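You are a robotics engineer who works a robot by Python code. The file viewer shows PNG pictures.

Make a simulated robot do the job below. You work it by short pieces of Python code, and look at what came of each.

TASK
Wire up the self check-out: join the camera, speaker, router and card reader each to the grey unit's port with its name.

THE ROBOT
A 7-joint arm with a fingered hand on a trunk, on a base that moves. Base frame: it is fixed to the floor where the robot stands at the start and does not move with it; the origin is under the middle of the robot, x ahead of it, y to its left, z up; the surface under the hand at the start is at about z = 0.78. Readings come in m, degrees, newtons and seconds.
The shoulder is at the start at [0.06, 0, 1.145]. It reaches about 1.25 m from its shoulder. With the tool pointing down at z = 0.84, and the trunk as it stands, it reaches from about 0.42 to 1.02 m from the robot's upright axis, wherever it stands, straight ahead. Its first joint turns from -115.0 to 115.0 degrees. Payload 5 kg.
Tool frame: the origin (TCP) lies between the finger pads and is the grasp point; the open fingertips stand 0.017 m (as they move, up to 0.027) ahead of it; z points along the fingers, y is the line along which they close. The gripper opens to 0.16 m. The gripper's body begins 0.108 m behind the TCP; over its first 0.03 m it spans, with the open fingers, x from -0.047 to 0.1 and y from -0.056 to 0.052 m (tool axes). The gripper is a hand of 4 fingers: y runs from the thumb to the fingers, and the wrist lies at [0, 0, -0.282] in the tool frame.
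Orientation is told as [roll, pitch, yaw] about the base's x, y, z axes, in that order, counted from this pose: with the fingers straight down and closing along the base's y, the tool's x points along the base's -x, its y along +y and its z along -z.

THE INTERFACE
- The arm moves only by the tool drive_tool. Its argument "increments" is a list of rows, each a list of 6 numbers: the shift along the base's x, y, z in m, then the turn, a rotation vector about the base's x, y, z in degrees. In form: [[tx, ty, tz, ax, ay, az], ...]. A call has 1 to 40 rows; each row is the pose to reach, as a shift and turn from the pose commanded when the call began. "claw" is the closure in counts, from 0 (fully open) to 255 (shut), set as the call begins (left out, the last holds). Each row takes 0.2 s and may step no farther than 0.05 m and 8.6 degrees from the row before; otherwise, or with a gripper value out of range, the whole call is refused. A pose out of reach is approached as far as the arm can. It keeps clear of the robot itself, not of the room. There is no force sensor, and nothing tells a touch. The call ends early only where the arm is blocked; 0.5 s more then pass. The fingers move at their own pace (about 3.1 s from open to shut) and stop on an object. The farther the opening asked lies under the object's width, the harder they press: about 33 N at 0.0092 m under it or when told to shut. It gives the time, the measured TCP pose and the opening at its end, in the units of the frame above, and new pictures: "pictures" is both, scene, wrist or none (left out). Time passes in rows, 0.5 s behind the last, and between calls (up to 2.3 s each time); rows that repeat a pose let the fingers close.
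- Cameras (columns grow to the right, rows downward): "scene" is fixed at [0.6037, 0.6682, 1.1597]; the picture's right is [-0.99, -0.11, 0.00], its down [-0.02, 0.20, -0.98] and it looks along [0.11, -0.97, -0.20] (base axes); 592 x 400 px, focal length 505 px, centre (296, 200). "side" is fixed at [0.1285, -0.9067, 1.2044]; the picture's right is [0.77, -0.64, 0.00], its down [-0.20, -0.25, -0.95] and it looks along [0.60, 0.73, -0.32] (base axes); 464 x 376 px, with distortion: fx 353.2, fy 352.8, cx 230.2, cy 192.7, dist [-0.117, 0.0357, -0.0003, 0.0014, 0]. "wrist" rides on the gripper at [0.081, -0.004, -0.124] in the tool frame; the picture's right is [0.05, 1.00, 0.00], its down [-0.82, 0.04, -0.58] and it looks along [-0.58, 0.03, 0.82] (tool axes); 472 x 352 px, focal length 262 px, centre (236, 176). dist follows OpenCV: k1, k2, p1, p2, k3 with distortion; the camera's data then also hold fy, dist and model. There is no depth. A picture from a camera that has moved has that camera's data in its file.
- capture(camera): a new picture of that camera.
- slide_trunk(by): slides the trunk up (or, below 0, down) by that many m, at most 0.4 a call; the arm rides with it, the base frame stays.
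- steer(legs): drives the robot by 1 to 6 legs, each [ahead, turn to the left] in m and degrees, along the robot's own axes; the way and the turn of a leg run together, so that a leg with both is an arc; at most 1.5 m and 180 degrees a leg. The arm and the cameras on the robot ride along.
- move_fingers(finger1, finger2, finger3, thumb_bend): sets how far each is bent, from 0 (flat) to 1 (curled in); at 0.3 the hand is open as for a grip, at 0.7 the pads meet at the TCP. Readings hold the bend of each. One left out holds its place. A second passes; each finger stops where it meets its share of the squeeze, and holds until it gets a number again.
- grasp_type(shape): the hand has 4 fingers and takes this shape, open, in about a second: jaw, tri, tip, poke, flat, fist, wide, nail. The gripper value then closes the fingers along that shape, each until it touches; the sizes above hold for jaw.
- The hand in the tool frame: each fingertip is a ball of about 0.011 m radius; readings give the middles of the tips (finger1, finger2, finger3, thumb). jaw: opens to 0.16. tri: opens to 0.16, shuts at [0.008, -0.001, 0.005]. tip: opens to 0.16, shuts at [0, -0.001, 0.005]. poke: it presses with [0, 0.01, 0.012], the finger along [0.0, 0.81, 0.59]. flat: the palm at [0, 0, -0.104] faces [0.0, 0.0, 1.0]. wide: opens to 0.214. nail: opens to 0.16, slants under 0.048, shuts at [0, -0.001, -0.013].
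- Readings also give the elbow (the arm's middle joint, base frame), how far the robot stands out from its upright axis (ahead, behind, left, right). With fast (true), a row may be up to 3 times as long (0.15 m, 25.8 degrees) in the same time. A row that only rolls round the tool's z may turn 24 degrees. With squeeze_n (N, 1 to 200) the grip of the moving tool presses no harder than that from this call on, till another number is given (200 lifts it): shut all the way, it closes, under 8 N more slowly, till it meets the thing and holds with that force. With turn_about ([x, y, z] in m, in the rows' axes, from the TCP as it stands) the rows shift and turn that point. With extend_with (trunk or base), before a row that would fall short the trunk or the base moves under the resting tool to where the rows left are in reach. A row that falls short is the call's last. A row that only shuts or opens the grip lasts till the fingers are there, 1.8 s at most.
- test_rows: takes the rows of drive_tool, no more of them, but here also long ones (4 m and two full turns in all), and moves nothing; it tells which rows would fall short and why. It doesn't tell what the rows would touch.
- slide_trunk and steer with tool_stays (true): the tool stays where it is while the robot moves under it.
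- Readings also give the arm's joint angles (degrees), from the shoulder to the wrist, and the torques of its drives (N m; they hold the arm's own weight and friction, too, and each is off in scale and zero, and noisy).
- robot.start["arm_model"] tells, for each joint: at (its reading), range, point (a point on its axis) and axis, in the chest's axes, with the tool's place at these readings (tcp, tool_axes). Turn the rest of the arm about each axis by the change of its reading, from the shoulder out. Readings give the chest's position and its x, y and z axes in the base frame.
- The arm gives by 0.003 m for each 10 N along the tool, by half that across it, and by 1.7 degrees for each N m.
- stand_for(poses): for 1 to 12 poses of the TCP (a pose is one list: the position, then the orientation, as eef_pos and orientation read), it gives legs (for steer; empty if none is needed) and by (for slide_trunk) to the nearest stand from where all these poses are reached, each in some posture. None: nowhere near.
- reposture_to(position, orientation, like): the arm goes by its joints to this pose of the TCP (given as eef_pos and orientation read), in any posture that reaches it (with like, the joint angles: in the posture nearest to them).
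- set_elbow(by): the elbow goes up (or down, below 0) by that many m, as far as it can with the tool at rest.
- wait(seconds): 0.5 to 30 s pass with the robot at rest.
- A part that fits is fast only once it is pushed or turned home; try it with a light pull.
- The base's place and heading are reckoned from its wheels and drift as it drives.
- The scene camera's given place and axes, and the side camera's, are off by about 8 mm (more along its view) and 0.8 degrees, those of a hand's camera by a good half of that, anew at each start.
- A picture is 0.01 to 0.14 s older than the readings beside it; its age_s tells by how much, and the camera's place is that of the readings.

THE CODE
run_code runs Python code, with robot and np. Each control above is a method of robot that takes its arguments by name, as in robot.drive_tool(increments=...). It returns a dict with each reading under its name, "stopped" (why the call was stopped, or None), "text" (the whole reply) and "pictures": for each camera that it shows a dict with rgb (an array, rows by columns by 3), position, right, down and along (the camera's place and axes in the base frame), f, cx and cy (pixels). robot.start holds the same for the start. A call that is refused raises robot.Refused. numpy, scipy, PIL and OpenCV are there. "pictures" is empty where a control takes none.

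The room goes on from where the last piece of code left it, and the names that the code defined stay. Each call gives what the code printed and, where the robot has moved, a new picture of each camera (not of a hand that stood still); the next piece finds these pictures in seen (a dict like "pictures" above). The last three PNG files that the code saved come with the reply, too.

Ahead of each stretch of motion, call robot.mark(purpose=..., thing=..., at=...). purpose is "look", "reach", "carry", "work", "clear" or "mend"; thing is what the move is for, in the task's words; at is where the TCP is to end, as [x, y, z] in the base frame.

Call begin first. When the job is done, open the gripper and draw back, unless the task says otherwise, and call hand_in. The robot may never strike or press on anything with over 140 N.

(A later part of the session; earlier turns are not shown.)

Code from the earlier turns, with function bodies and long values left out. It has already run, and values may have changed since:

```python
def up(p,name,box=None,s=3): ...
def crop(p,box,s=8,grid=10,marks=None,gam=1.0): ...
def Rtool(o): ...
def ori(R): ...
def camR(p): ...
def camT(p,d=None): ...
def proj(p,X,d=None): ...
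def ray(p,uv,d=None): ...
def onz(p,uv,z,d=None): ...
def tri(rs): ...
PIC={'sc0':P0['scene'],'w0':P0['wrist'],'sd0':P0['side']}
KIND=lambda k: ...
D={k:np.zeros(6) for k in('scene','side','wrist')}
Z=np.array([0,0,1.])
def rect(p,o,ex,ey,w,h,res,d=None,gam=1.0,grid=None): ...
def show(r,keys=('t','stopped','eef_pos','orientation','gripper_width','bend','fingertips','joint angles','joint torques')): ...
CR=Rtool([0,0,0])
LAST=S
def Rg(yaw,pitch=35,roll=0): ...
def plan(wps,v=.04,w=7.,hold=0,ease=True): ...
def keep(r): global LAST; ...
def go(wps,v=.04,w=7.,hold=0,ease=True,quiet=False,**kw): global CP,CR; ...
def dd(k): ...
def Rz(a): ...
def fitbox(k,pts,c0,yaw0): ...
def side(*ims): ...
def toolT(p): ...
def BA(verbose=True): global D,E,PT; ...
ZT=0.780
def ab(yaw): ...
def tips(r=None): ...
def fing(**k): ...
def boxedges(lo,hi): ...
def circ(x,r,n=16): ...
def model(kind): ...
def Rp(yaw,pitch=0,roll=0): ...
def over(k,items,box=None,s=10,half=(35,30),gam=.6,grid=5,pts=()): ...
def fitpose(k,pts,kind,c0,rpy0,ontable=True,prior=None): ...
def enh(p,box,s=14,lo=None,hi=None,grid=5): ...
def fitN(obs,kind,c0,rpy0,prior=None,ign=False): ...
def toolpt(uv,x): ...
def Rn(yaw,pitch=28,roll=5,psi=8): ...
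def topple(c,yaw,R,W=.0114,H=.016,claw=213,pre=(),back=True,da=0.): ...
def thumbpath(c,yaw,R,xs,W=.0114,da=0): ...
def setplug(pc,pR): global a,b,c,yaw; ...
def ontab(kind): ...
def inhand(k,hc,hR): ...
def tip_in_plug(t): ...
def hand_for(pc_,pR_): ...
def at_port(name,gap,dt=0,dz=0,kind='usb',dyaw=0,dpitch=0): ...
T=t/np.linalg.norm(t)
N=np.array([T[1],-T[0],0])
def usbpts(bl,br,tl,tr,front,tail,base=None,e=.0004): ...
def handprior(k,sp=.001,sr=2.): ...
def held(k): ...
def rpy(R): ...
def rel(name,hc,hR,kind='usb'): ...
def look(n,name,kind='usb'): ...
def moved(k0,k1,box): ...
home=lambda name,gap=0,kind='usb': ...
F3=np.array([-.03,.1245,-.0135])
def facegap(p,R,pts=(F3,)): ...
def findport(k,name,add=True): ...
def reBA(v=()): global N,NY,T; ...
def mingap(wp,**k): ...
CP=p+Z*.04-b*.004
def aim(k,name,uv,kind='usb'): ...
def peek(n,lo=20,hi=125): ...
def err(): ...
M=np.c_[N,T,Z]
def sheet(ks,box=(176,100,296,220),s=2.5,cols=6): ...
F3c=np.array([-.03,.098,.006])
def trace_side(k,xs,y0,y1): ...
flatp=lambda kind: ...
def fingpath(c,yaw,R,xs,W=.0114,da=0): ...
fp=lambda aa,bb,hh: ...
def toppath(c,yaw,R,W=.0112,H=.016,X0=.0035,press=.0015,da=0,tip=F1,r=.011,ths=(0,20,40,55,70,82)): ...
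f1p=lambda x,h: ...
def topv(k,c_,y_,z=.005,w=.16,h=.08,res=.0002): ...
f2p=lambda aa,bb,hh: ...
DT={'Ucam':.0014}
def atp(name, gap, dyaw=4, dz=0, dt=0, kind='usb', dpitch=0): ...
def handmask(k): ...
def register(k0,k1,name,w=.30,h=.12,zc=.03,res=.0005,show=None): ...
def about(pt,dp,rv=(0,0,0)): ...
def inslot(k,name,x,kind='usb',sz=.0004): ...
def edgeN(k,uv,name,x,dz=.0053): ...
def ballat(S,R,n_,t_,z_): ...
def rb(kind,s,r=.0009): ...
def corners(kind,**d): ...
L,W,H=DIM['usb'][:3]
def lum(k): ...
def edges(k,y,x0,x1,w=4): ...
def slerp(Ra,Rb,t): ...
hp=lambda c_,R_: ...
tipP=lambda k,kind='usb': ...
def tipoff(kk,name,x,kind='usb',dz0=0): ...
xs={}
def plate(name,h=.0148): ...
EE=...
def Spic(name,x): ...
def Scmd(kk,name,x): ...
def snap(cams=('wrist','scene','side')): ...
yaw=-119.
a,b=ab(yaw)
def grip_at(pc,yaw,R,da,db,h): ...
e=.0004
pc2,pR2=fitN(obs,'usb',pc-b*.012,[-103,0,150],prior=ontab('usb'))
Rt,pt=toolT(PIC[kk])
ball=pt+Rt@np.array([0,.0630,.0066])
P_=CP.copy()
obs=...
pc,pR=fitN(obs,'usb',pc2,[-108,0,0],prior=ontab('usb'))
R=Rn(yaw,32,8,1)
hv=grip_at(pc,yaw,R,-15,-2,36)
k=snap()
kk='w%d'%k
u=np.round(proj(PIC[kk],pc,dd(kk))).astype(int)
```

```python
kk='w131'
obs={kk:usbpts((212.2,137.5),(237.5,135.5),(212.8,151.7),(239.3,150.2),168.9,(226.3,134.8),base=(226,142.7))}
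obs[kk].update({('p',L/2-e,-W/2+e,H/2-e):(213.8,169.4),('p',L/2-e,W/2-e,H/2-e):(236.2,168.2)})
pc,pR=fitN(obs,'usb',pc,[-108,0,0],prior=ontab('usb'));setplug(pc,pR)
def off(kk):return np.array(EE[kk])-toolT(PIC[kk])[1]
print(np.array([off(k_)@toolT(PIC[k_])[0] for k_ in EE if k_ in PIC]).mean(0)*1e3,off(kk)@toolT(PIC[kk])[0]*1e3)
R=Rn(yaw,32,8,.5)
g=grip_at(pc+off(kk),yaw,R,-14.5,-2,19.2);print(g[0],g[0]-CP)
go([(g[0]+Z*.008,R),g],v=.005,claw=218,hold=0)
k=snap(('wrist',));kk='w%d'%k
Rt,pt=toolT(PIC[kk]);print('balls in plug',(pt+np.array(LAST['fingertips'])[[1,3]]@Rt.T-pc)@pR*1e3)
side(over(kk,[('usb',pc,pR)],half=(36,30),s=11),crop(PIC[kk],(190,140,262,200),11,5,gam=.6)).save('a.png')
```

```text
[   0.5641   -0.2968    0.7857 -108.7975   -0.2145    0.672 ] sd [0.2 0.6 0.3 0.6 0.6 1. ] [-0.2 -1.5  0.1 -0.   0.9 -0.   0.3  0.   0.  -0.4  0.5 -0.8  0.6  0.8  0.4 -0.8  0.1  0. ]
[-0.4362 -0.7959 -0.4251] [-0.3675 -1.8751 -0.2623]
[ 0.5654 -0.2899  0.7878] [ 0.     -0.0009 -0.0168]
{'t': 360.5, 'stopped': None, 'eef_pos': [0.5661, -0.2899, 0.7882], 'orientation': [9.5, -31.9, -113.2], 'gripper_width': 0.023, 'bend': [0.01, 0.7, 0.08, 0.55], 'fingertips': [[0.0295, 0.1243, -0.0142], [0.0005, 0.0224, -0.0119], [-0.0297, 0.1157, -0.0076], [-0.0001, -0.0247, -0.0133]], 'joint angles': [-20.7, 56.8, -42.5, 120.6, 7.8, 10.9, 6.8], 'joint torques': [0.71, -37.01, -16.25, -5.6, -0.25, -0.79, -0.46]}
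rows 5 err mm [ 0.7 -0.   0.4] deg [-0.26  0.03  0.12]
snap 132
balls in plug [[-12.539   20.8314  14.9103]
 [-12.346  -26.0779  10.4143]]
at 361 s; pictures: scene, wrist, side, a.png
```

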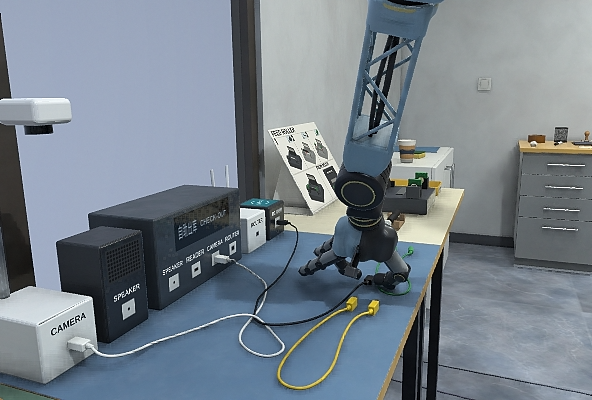

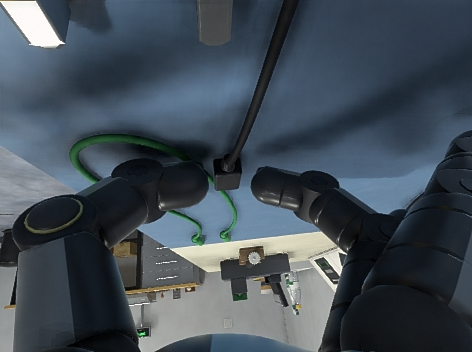

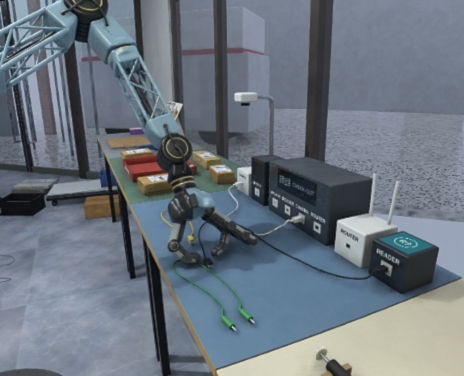

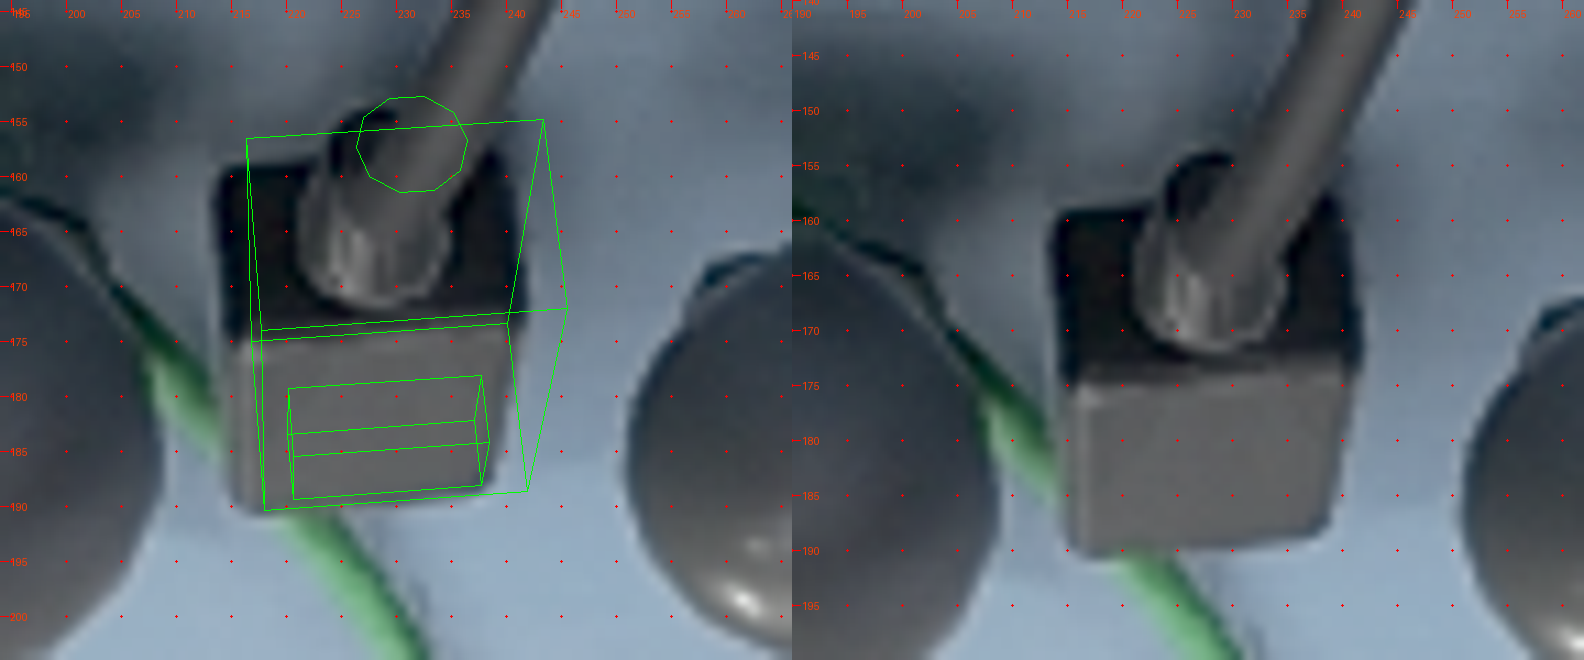

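```python
P_=CP.copy()
go([(P_+Z*.0035,CR)],quiet=True)
go([(P_+Z*.0035-b*.001,CR),(P_+Z*.0034-b*.001,CR)],claw=231,quiet=True,hold=1)
go([(P_+Z*.0005-b*.001,CR)],v=.002,quiet=True)
k0=snap(('wrist',))
go([(CP,CR)],claw=255,squeeze_n=28,hold=2)
k=snap(('wrist',))
side(*[crop(PIC['w%d'%k_],(190,140,262,200),11,5,gam=.6) for k_ in(k0,k)]).save('a.png')
```

```text
snap 133
{'t': 365.5, 'stopped': None, 'eef_pos': [0.5666, -0.2895, 0.7893], 'orientation': [9.8, -31.6, -113.3], 'gripper_width': 0.006, 'bend': [0.2, 0.72, 0.15, 0.59], 'fingertips': [[0.0302, 0.1026, 0.0], [-0.0003, 0.0151, -0.011], [-0.03, 0.108, -0.0004], [0.0, -0.0177, -0.0132]], 'joint angles': [-20.7, 56.6, -42.6, 120.8, 7.8, 10.6, 6.8], 'joint torques': [0.84, -35.12, -15.79, -4.81, -0.19, -0.14, -0.59]}
rows 3 err mm [2.1 0.1 1. ] deg [-0.08 -0.33  0.17]
snap 134
at 366 s; pictures: scene, wrist, side, a.png
```

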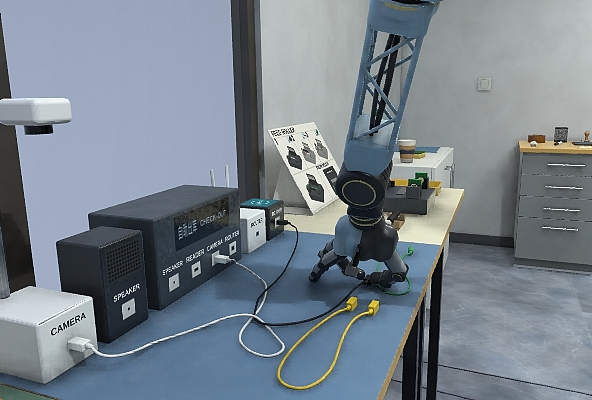

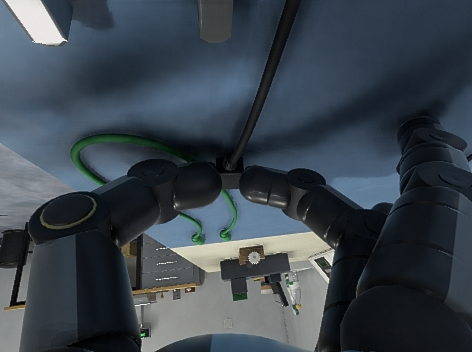

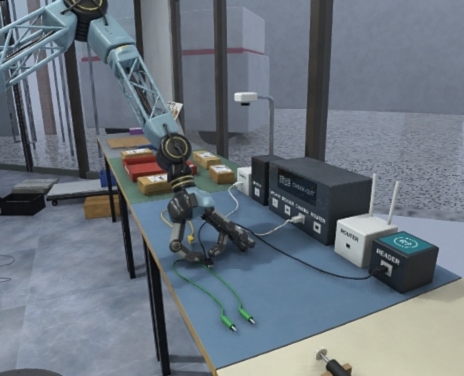

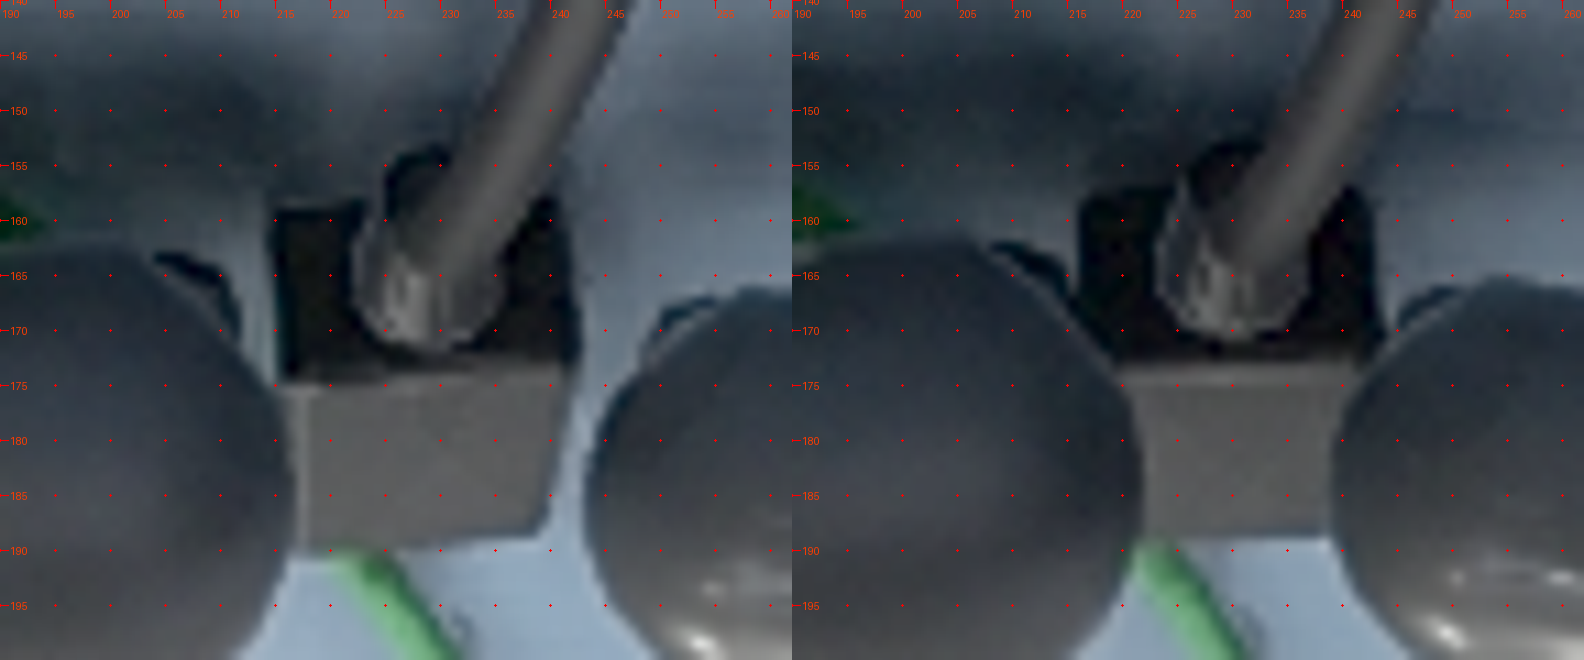

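```python
robot.mark(purpose='carry',thing='second black USB plug to the unit READER port',at=[.84,-.228,.823])
go([(CP+Z*.026+b*.006,CR)],v=.009,quiet=True)
fing(finger1=0,finger3=0)
k=snap();kk='w%d'%k
side(over(kk,[('usb',*held(kk))],(205,145,255,195),15),enh(PIC[kk],(205,145,255,195),15,lo=0,hi=110)).save('a.png')
```

```text
368.2 0.1311 [0.0, 0.72, 0.08, 0.59] [[0.0299, 0.1255, -0.0155], [-0.0003, 0.0151, -0.011], [-0.0297, 0.1157, -0.0068], [0.0, -0.0177, -0.0132]] [0.5703, -0.2905, 0.816] [9.5, -31.8, -113.1]
snap 135
at 368 s; pictures: scene, wrist, side, a.png
```

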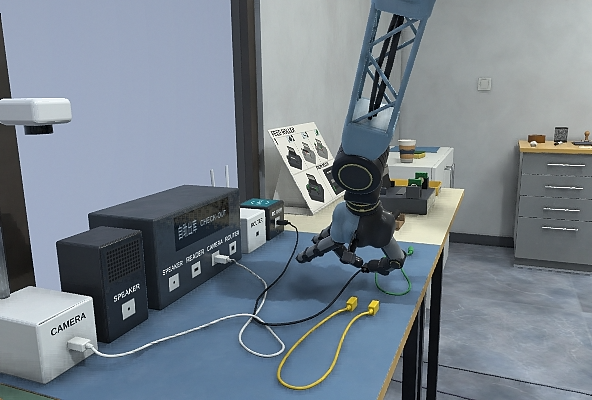

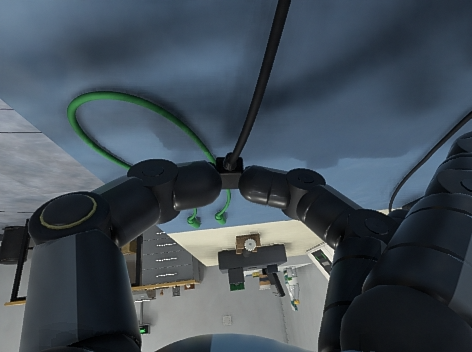

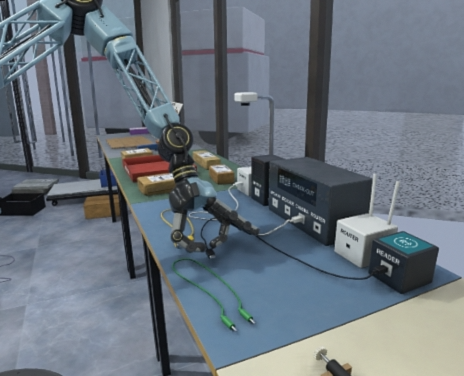

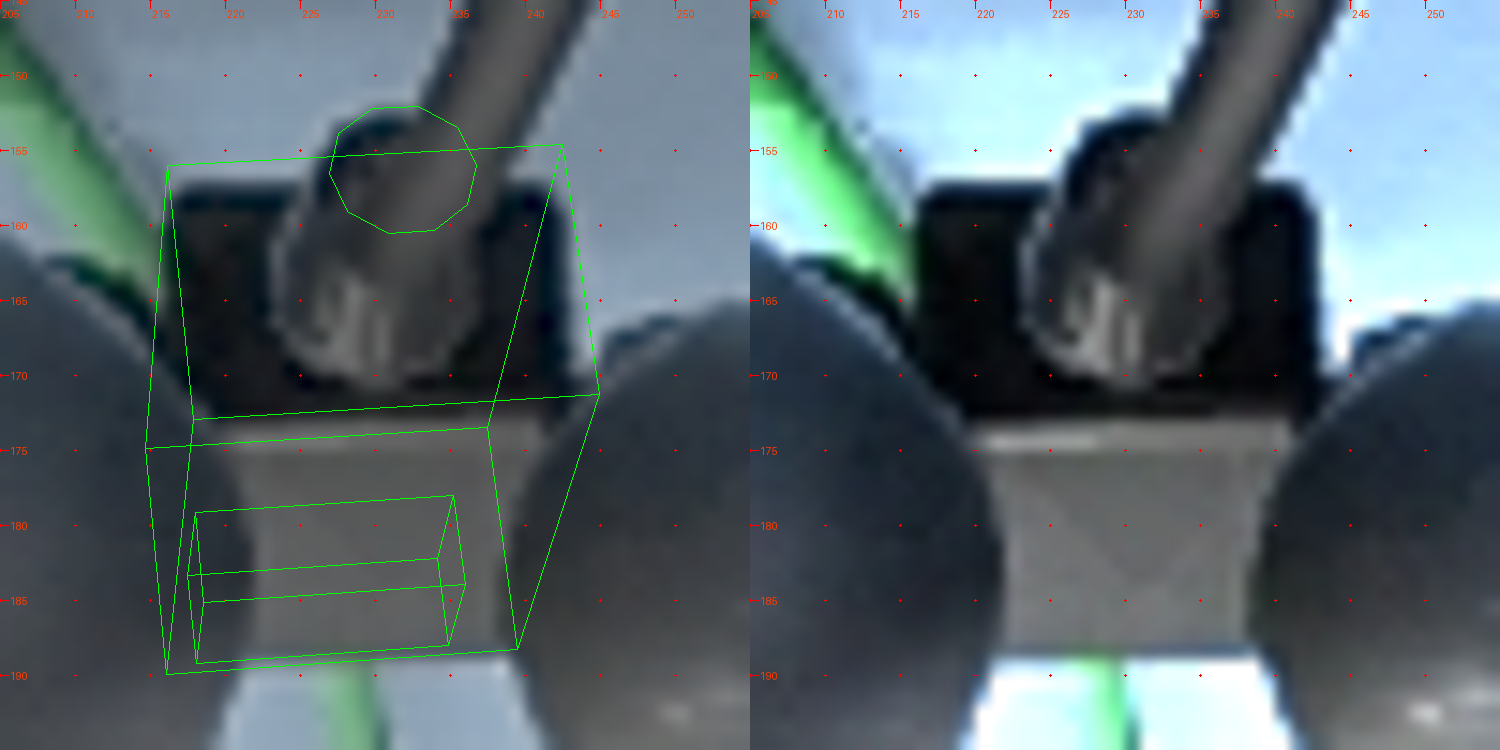

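```python
obs={kk:usbpts((216.0,157.4),(242.9,157.1),None,None,188.8,(230.6,156.5),base=(230.1,164.3))}
obs[kk][('p',-L/2,0,H/2)]=(None,173.1)
c2,R2=fitN(obs,'usb',held(kk)[0],rpy(held(kk)[1]),prior=handprior(kk,.0015,5.))
HC,HR=inhand(kk,c2,R2);print(HC,rpy(HR))
p1,R1=atp('Urdr',.045,dyaw=2.5);print(p1,ori(R1),facegap(*atp('Urdr',.004,dyaw=2.5),pts=(F3,F3c)))
wp=[(np.array([.64,-.285,.848]),slerp(CR,R1,.17)),(np.array([.72,-.255,.858]),slerp(CR,R1,.58)),(p1-N*.04+Z*.014,slerp(CR,R1,.94)),(p1,R1)]
print(mingap(wp,v=.02,w=6.),robot.test_rows(increments=plan(wp,v=.02,w=6.))['text'])
robot.mark(purpose='carry',thing='second black USB plug to the unit READER port',at=p1.round(4).tolist())
go(wp,v=.02,w=6.,hold=1)
k=snap();kk='w%d'%k
side(over(kk,[('usb',*held(kk))],(195,140,265,225),11,pts=[PT['Urdr']]),enh(PIC[kk],(195,140,265,225),11,lo=0,hi=130)).save('a.png')
```

```text
[   0.5678   -0.3016    0.8104 -109.6926   -1.2251    3.2525] sd [0.5 1.2 0.6 1.6 0.8 1.5] [ 0.4 -0.5 -0.4 -0.8  0.5  0.3  1.1 -0.3  0.1 -0.5 -0.2  0.1 -0.2 -0.8 -0.  -0. ]
[-0.0054 -0.0009  0.0073] [-178.541   -30.6606  174.463 ]
[ 0.8401 -0.227   0.8227] [  5.5723 -30.6547 -15.1684] [0.015, 0.003]
0.056 every row is in reach
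fingertips at the last pose, as now bent (base frame): [[0.835, -0.097, 0.832], [0.838, -0.212, 0.834], [0.887, -0.121, 0.854], [0.831, -0.243, 0.833]]
{'t': 373.1, 'stopped': None, 'eef_pos': [0.8406, -0.2284, 0.8239], 'orientation': [5.2, -30.7, -15.0], 'gripper_width': 0.1298, 'bend': [0.01, 0.73, 0.09, 0.59], 'fingertips': [[0.0302, 0.124, -0.0138], [-0.0003, 0.0151, -0.011], [-0.0302, 0.115, -0.0063], [0.0, -0.0177, -0.0132]], 'joint angles': [27.7, 49.4, 12.1, 101.2, -59.5, 0.3, -39.2], 'joint torques': [-0.15, -45.04, -2.06, -11.52, -0.08, -1.45, -0.52]}
rows 21 err mm [ 0.5 -1.4  1.2] deg [-0.32  0.04 -0.02]
snap 136
at 373 s; pictures: scene, wrist, side, a.png
```

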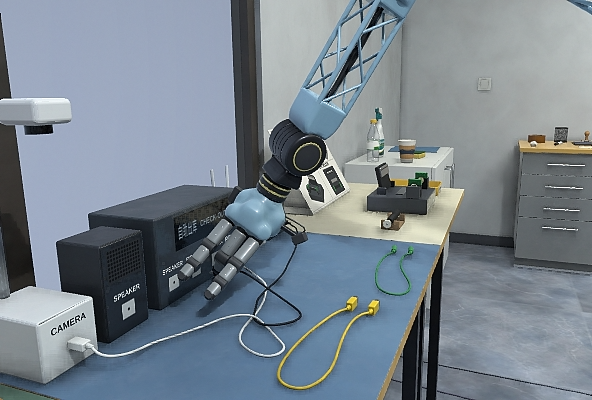

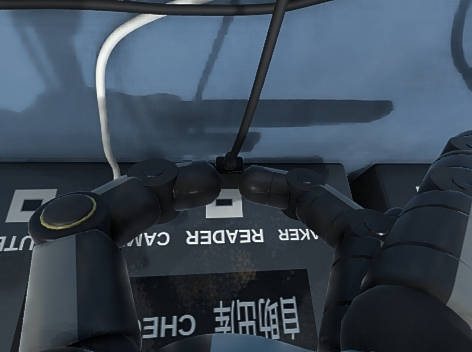

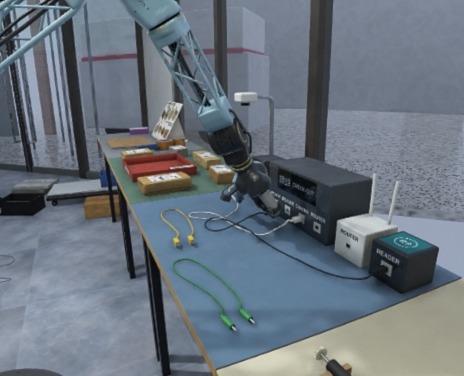

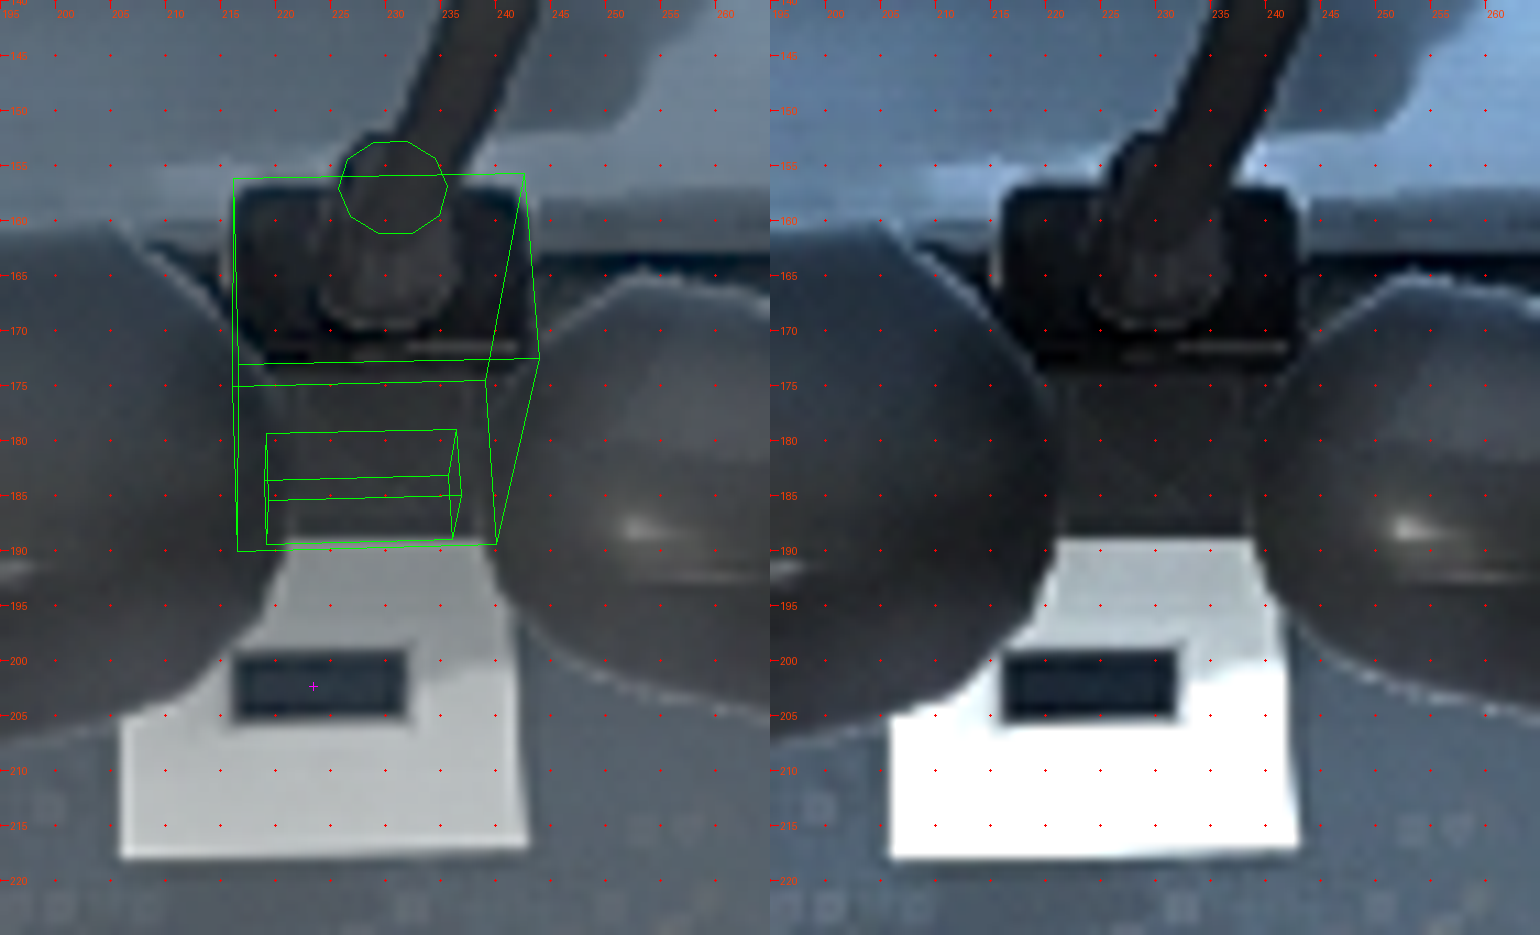

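```python
REF=kk
obs={kk:usbpts((216.0,157.1),(242.9,157.0),None,None,189.0,(230.6,156.0),base=(230.1,163.8))}
obs[kk][('p',-L/2,0,H/2)]=(None,172.8)
c2,R2=fitN(obs,'usb',held(kk)[0],rpy(held(kk)[1]),prior=handprior(kk,.0007,2.))
HC,HR=inhand(kk,c2,R2);rel('Urdr',c2,R2)
def setslot(kk,name,uv,kind='usb'):
    global DZ
    e_=aim(kk,name,uv,kind);c_,v=ray(PIC[kk],uv,D['wrist']);X=c_+v*((PT[name]-c_)@N)/(v@N)
    DT[name]=float((X-PT[name])@T);DZ=float((X-PT[name])@Z*1e3);return e_*1e3
def reg(k,name,ref=None,**kw):
    kk='w%d'%k;x=register(ref or REF,kk,name,**{**dict(w=.18,h=.10,zc=.015),**kw});x[1]+=DZ;xs[kk]=x;return x
e_=setslot(kk,'Urdr',(224.0,202.3));err()
tp=tipP(kk)+off(kk)
ce=(CP-np.array(LAST['eef_pos']))@M*1e3
go([about(tp,(-e_[0]-3.0-ce[0]*.5,-e_[1]-ce[1]*.5,-e_[2]-ce[2]*.5),(0,.3,2))],v=.012,hold=1);err()
k=snap();kk='w%d'%k
x=reg(k,'Urdr');S=tipoff(kk,'Urdr',x)
side(over(kk,[('usb',*held(kk))],(195,140,265,225),11,pts=[S]),enh(PIC[kk],(195,140,265,225),11,lo=0,hi=90)).save('a.png')
print(facegap(np.array(LAST['eef_pos']),CR,(LAST['fingertips'][2],)))
```

```text
[  0.8482  -0.2305   0.8198 -13.7028  -0.6486   0.1665] sd [0.6 0.3 0.3 1.2 0.7 1.2] [ 0.5 -0.5 -0.3 -0.9  0.4  0.2  1.1 -0.3  0.5 -0.6  0.1  0.  -0.  -0.2 -0.4  0.1]
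tip to port N,T,Z mm [-37.2   0.4   1. ] yaw,pitch,roll [ 2.4 -0.6  0.2]
tip - slot N,T,Z mm [-37.2   0.    1. ] slot - model [ 0.4 -0.1]
short by N,T,Z [-0.8  1.2 -1.2]
{'t': 374.4, 'stopped': None, 'eef_pos': [0.8735, -0.2386, 0.8225], 'orientation': [5.6, -30.6, -13.3], 'gripper_width': 0.1299, 'bend': [0.01, 0.73, 0.09, 0.59], 'fingertips': [[0.0302, 0.124, -0.0138], [-0.0003, 0.0151, -0.011], [-0.0302, 0.115, -0.0063], [0.0, -0.0177, -0.0132]], 'joint angles': [36.0, 54.1, 23.9, 95.1, -61.1, 8.0, -45.7], 'joint torques': [0.02, -48.61, 1.2, -13.59, -0.09, -1.85, -0.4]}
rows 6 err mm [ 0.5 -0.4  0.1] deg [-0.04 -0.24 -0.12]
short by N,T,Z [-0.6  0.2 -0.1]
snap 137
face shift T,Z,N mm, roll,yaw [0.81 0.94 1.8  0.03 0.06] corr 0.92 17546
tip - slot N,T,Z [-3.4 -0.6  0.2]
[0.02]
at 374 s; pictures: scene, wrist, side, a.png
```

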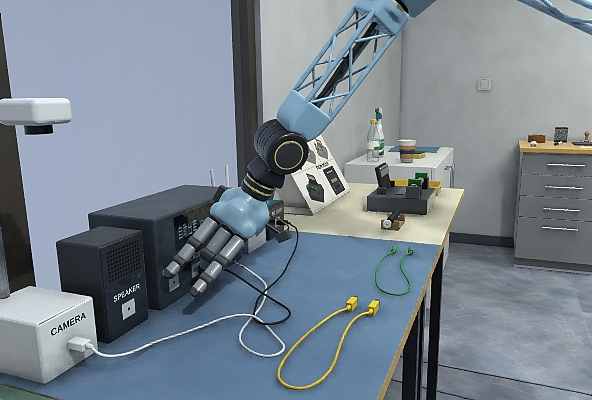

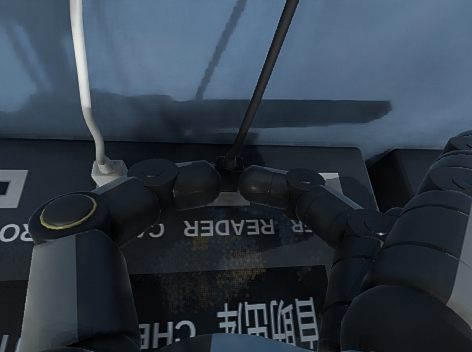

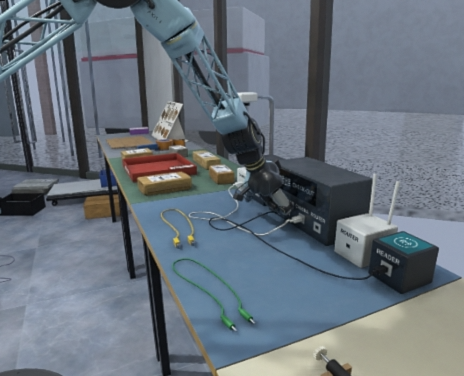

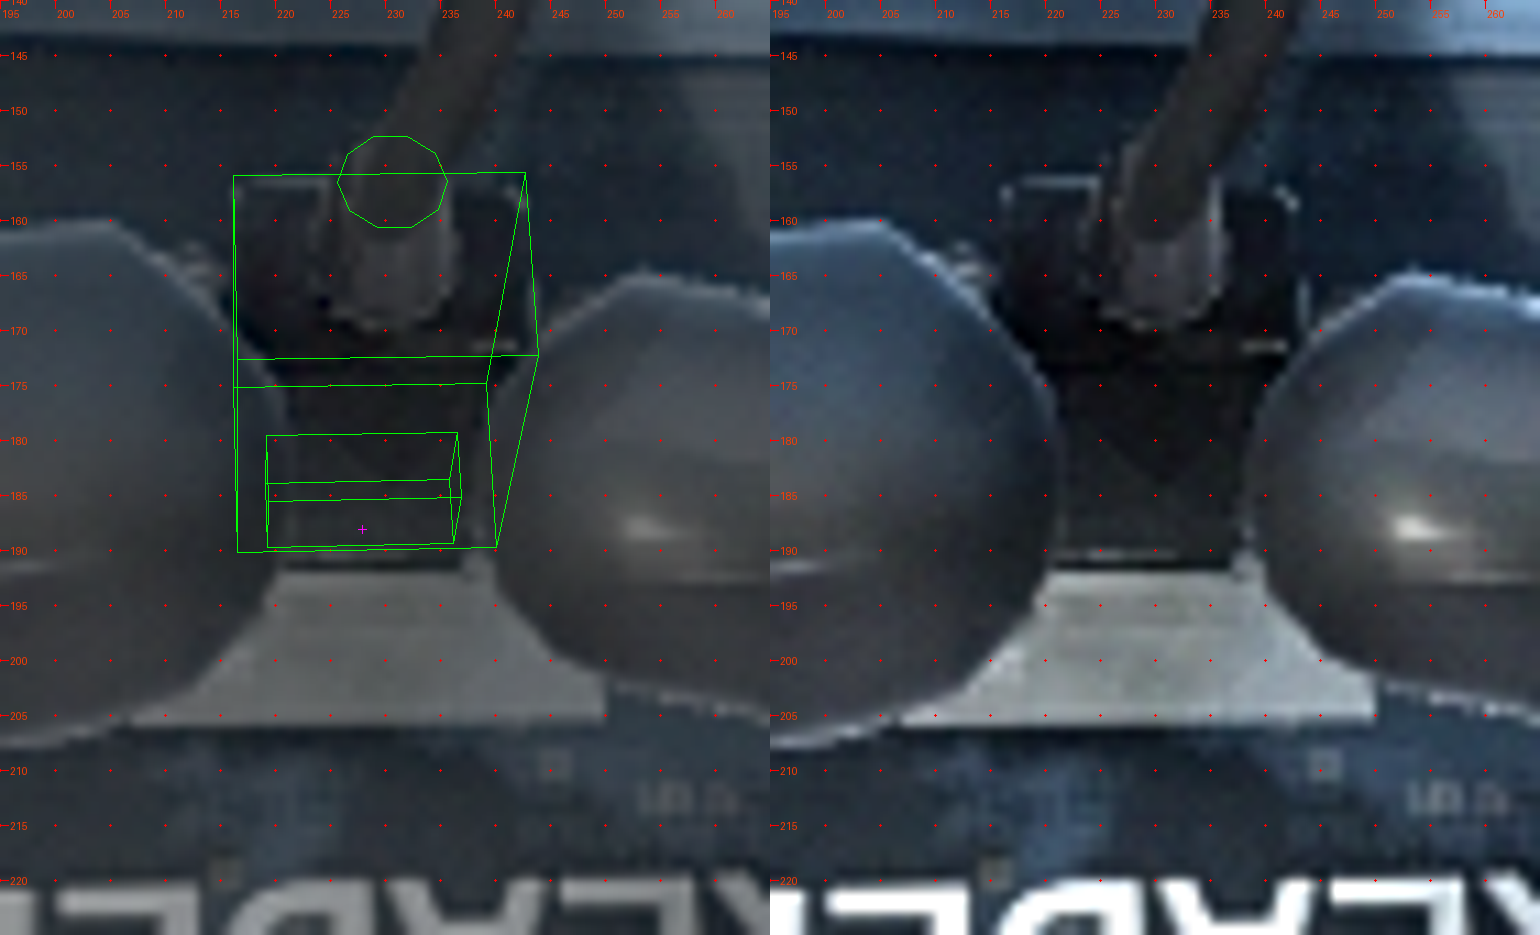

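```python
robot.mark(purpose='work',thing='press black USB plug into the unit READER port',at=(CP+N*.011).round(4).tolist())
go([about(CP,(1.5,.5,-.1)),about(CP,(5.5,.5,0))],v=.002,hold=0);err()
k=snap(('wrist','side'));kk='w%d'%k
x=reg(k,'Urdr');S=tipoff(kk,'Urdr',x)
side(over(kk,[('usb',*held(kk))],(195,140,265,225),11,pts=[S]),enh(PIC[kk],(195,140,265,225),11,lo=0,hi=70)).save('a.png')
print(facegap(np.array(LAST['eef_pos']),CR,(LAST['fingertips'][2],)))
```

```text
{'t': 375.7, 'stopped': None, 'eef_pos': [0.876, -0.239, 0.8241], 'orientation': [5.6, -30.5, -13.4], 'gripper_width': 0.1298, 'bend': [0.01, 0.73, 0.09, 0.59], 'fingertips': [[0.0302, 0.124, -0.0138], [-0.0003, 0.0151, -0.011], [-0.0302, 0.115, -0.0063], [0.0, -0.0177, -0.0132]], 'joint angles': [36.3, 54.4, 24.5, 94.6, -60.9, 8.6, -46.1], 'joint torques': [0.59, -49.06, 3.0, -17.88, -0.24, -3.27, -0.4]}
rows 5 err mm [-2.4  0.3  1.7] deg [-0.02 -0.14 -0.22]
short by N,T,Z [ 2.4  0.4 -1.7]
snap 138
face shift T,Z,N mm, roll,yaw [ 1.19 -0.49  1.82  0.    0.1 ] corr 0.9 17467
tip - slot N,T,Z [-1.  -0.1  0.6]
[0.018]
at 376 s; pictures: scene, wrist, side, a.png
```

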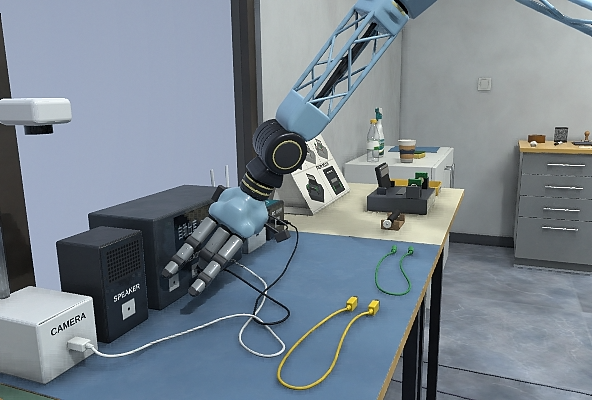

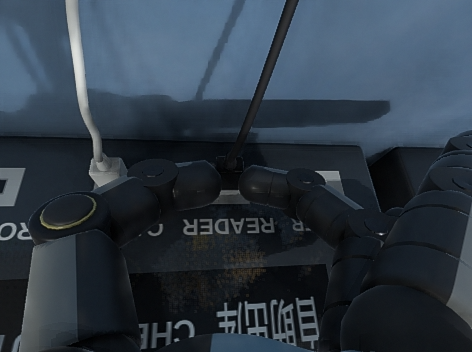

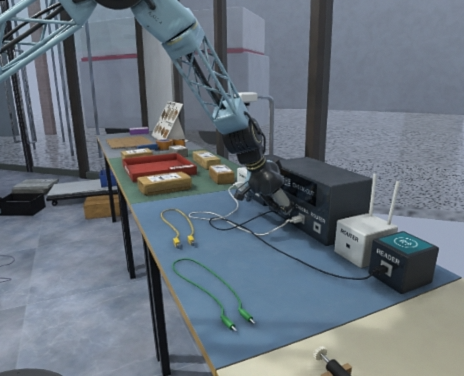

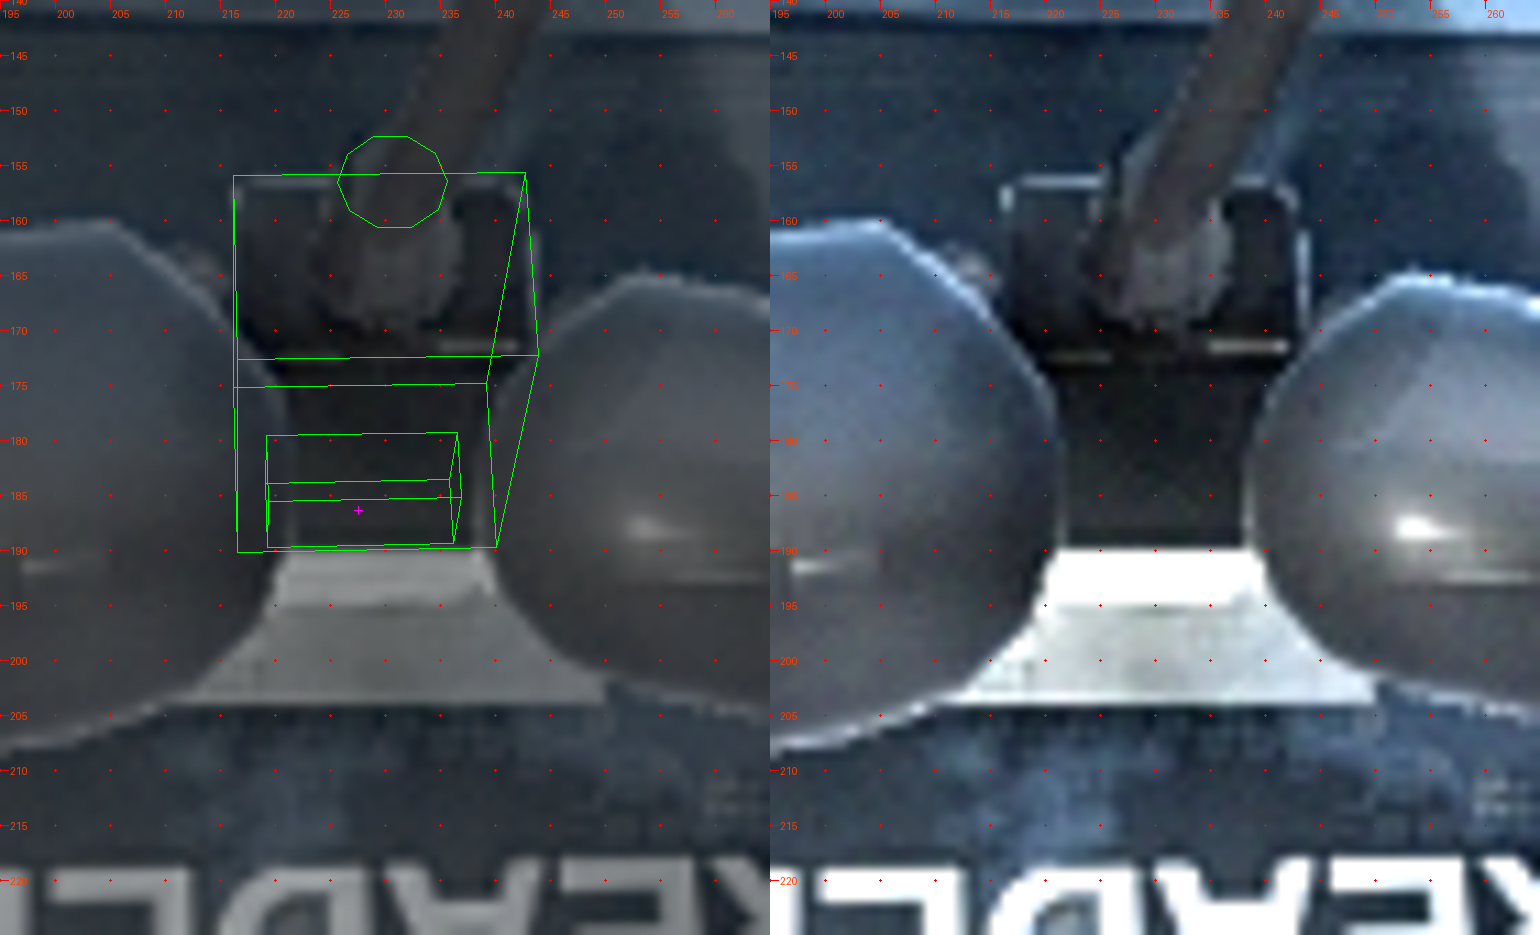

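```python
go([about(CP,(-.5,0,-1.3))],v=.001,hold=1);err()
k=snap(('wrist','side'));kk='w%d'%k
x=reg(k,'Urdr');S=tipoff(kk,'Urdr',x)
side(over(kk,[('usb',*held(kk))],(195,140,265,225),11,pts=[S]),enh(PIC[kk],(195,140,265,225),11,lo=0,hi=70)).save('a.png')
for k_ in('w137','w138',kk):print(lum(k_)[185:209,229].round())
```

```text
{'t': 376.4, 'stopped': None, 'eef_pos': [0.8761, -0.239, 0.8236], 'orientation': [5.6, -30.5, -13.3], 'gripper_width': 0.1298, 'bend': [0.01, 0.73, 0.09, 0.59], 'fingertips': [[0.0302, 0.124, -0.0138], [-0.0003, 0.0151, -0.011], [-0.0302, 0.115, -0.0063], [0.0, -0.0177, -0.0132]], 'joint angles': [36.2, 54.4, 24.3, 94.6, -61.0, 8.5, -46.0], 'joint torques': [-1.18, -48.77, 2.23, -17.15, -0.43, -3.25, -0.36]}
rows 3 err mm [-1.8  0.1  2.5] deg [-0.02 -0.14 -0.12]
short by N,T,Z [ 1.8  0.4 -2.5]
snap 139
face shift T,Z,N mm, roll,yaw [ 1.15 -0.6   1.81  0.04  0.28] corr 0.91 17621
tip - slot N,T,Z [-0.9 -0.1  0.3]
[11. 14. 16. 16. 15. 23.  7. 48. 50. 42. 44. 43. 50. 47. 44. 42. 44. 46. 47. 52. 39.  9.  9. 12.]
[13. 15. 14. 11. 16. 78. 93. 88. 98. 83. 44. 52. 52. 51. 51. 46. 47. 47. 55. 11.  7. 12. 21. 25.]
[13. 15. 16. 17. 14. 52. 84. 84. 92. 74. 41. 40. 48. 47. 47. 46. 45. 46. 54. 23.  6. 10. 18. 25.]
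at 376 s; pictures: scene, wrist, side, a.png
```

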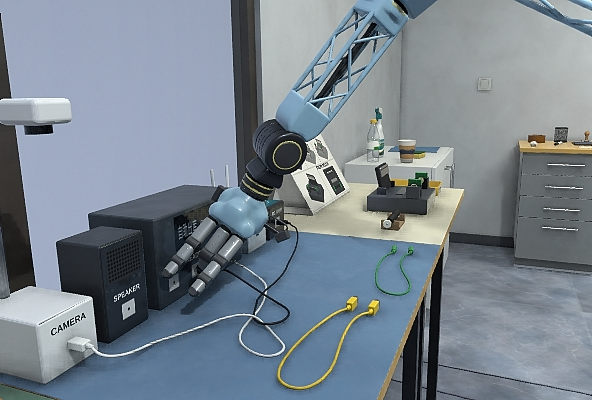

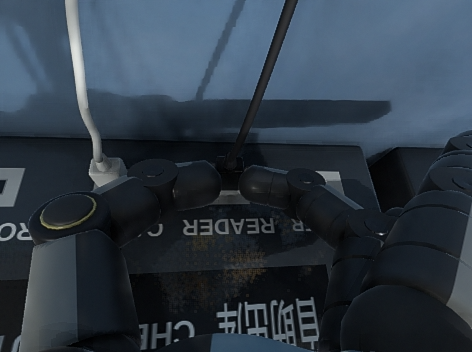

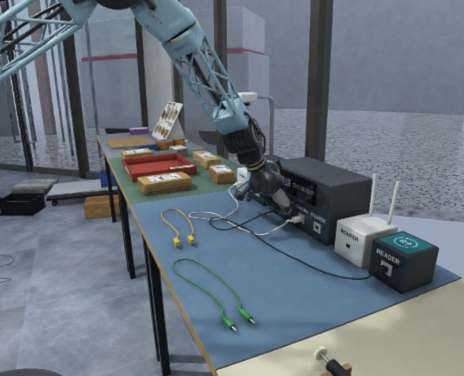

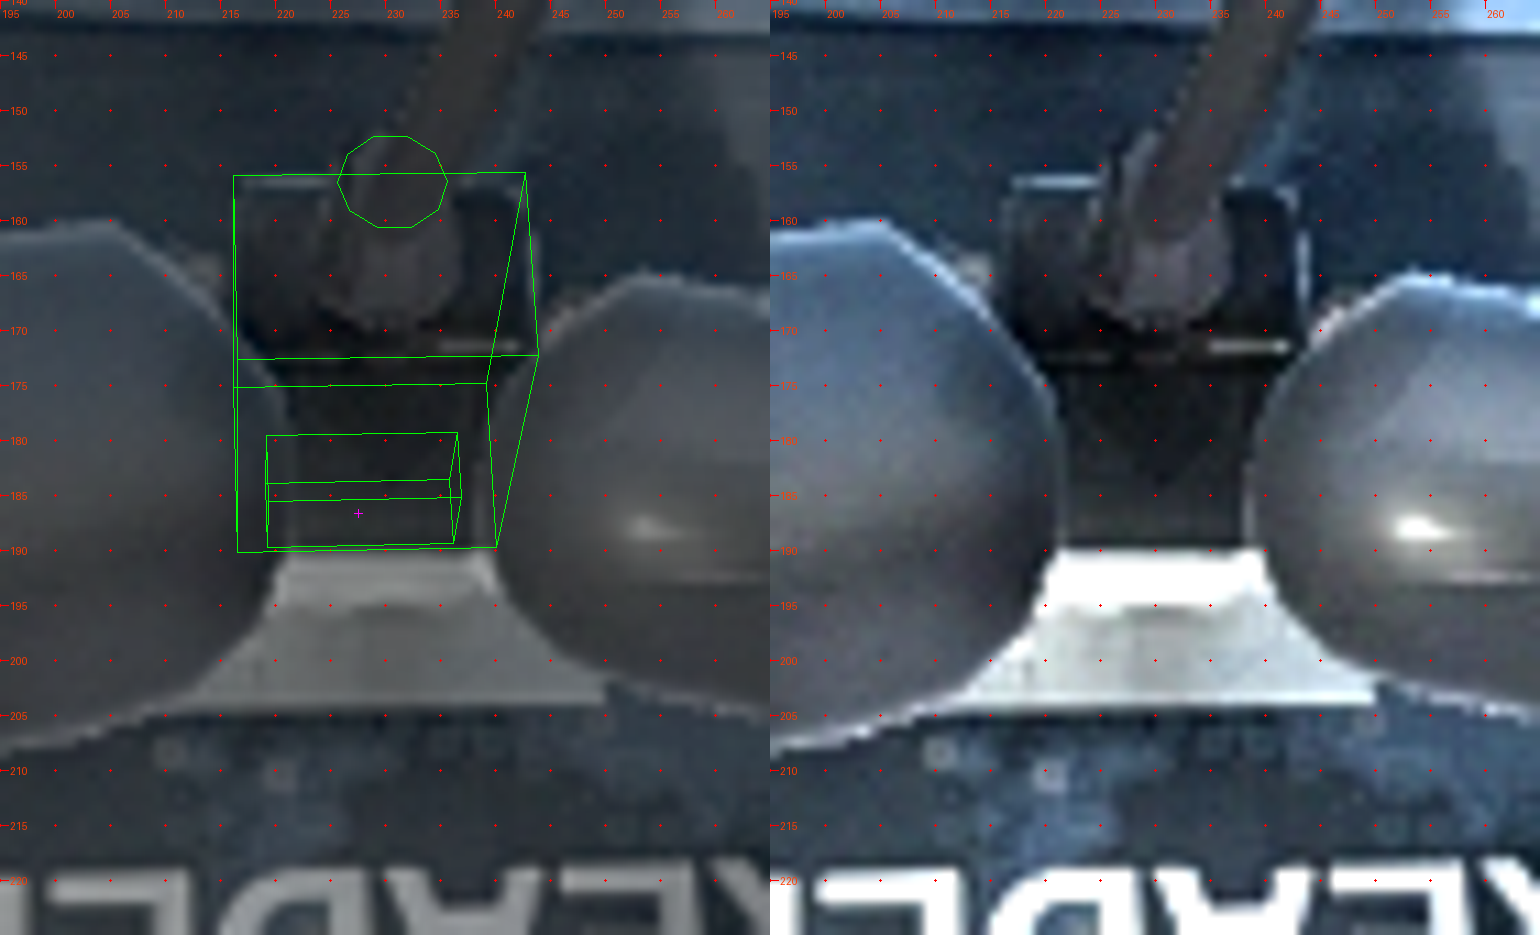

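```python
PIC['sc139']=seen['scene']
it=[('usb',*held('w139')),home('Ucam')]
u=np.round(proj(PIC['sd139'],PT['Urdr'],dd('sd139'))).astype(int);v=np.round(proj(PIC['sc139'],PT['Urdr'],dd('sc139'))).astype(int)
side(over('sd139',it,(u[0]-40,u[1]-35,u[0]+25,u[1]+20),12),crop(PIC['sd139'],(u[0]-40,u[1]-35,u[0]+25,u[1]+20),12,10,gam=.6)).save('a.png')
side(over('sc139',it,(v[0]-35,v[1]-45,v[0]+45,v[1]+25),10),crop(PIC['sc139'],(v[0]-35,v[1]-45,v[0]+45,v[1]+25),10,10,gam=.6)).save('b.png')
crop(PIC['w139'],(40,130,260,260),7,10,gam=.55).save('c.png')
```

```text
at 376 s; pictures: a.png, b.png, c.png
```

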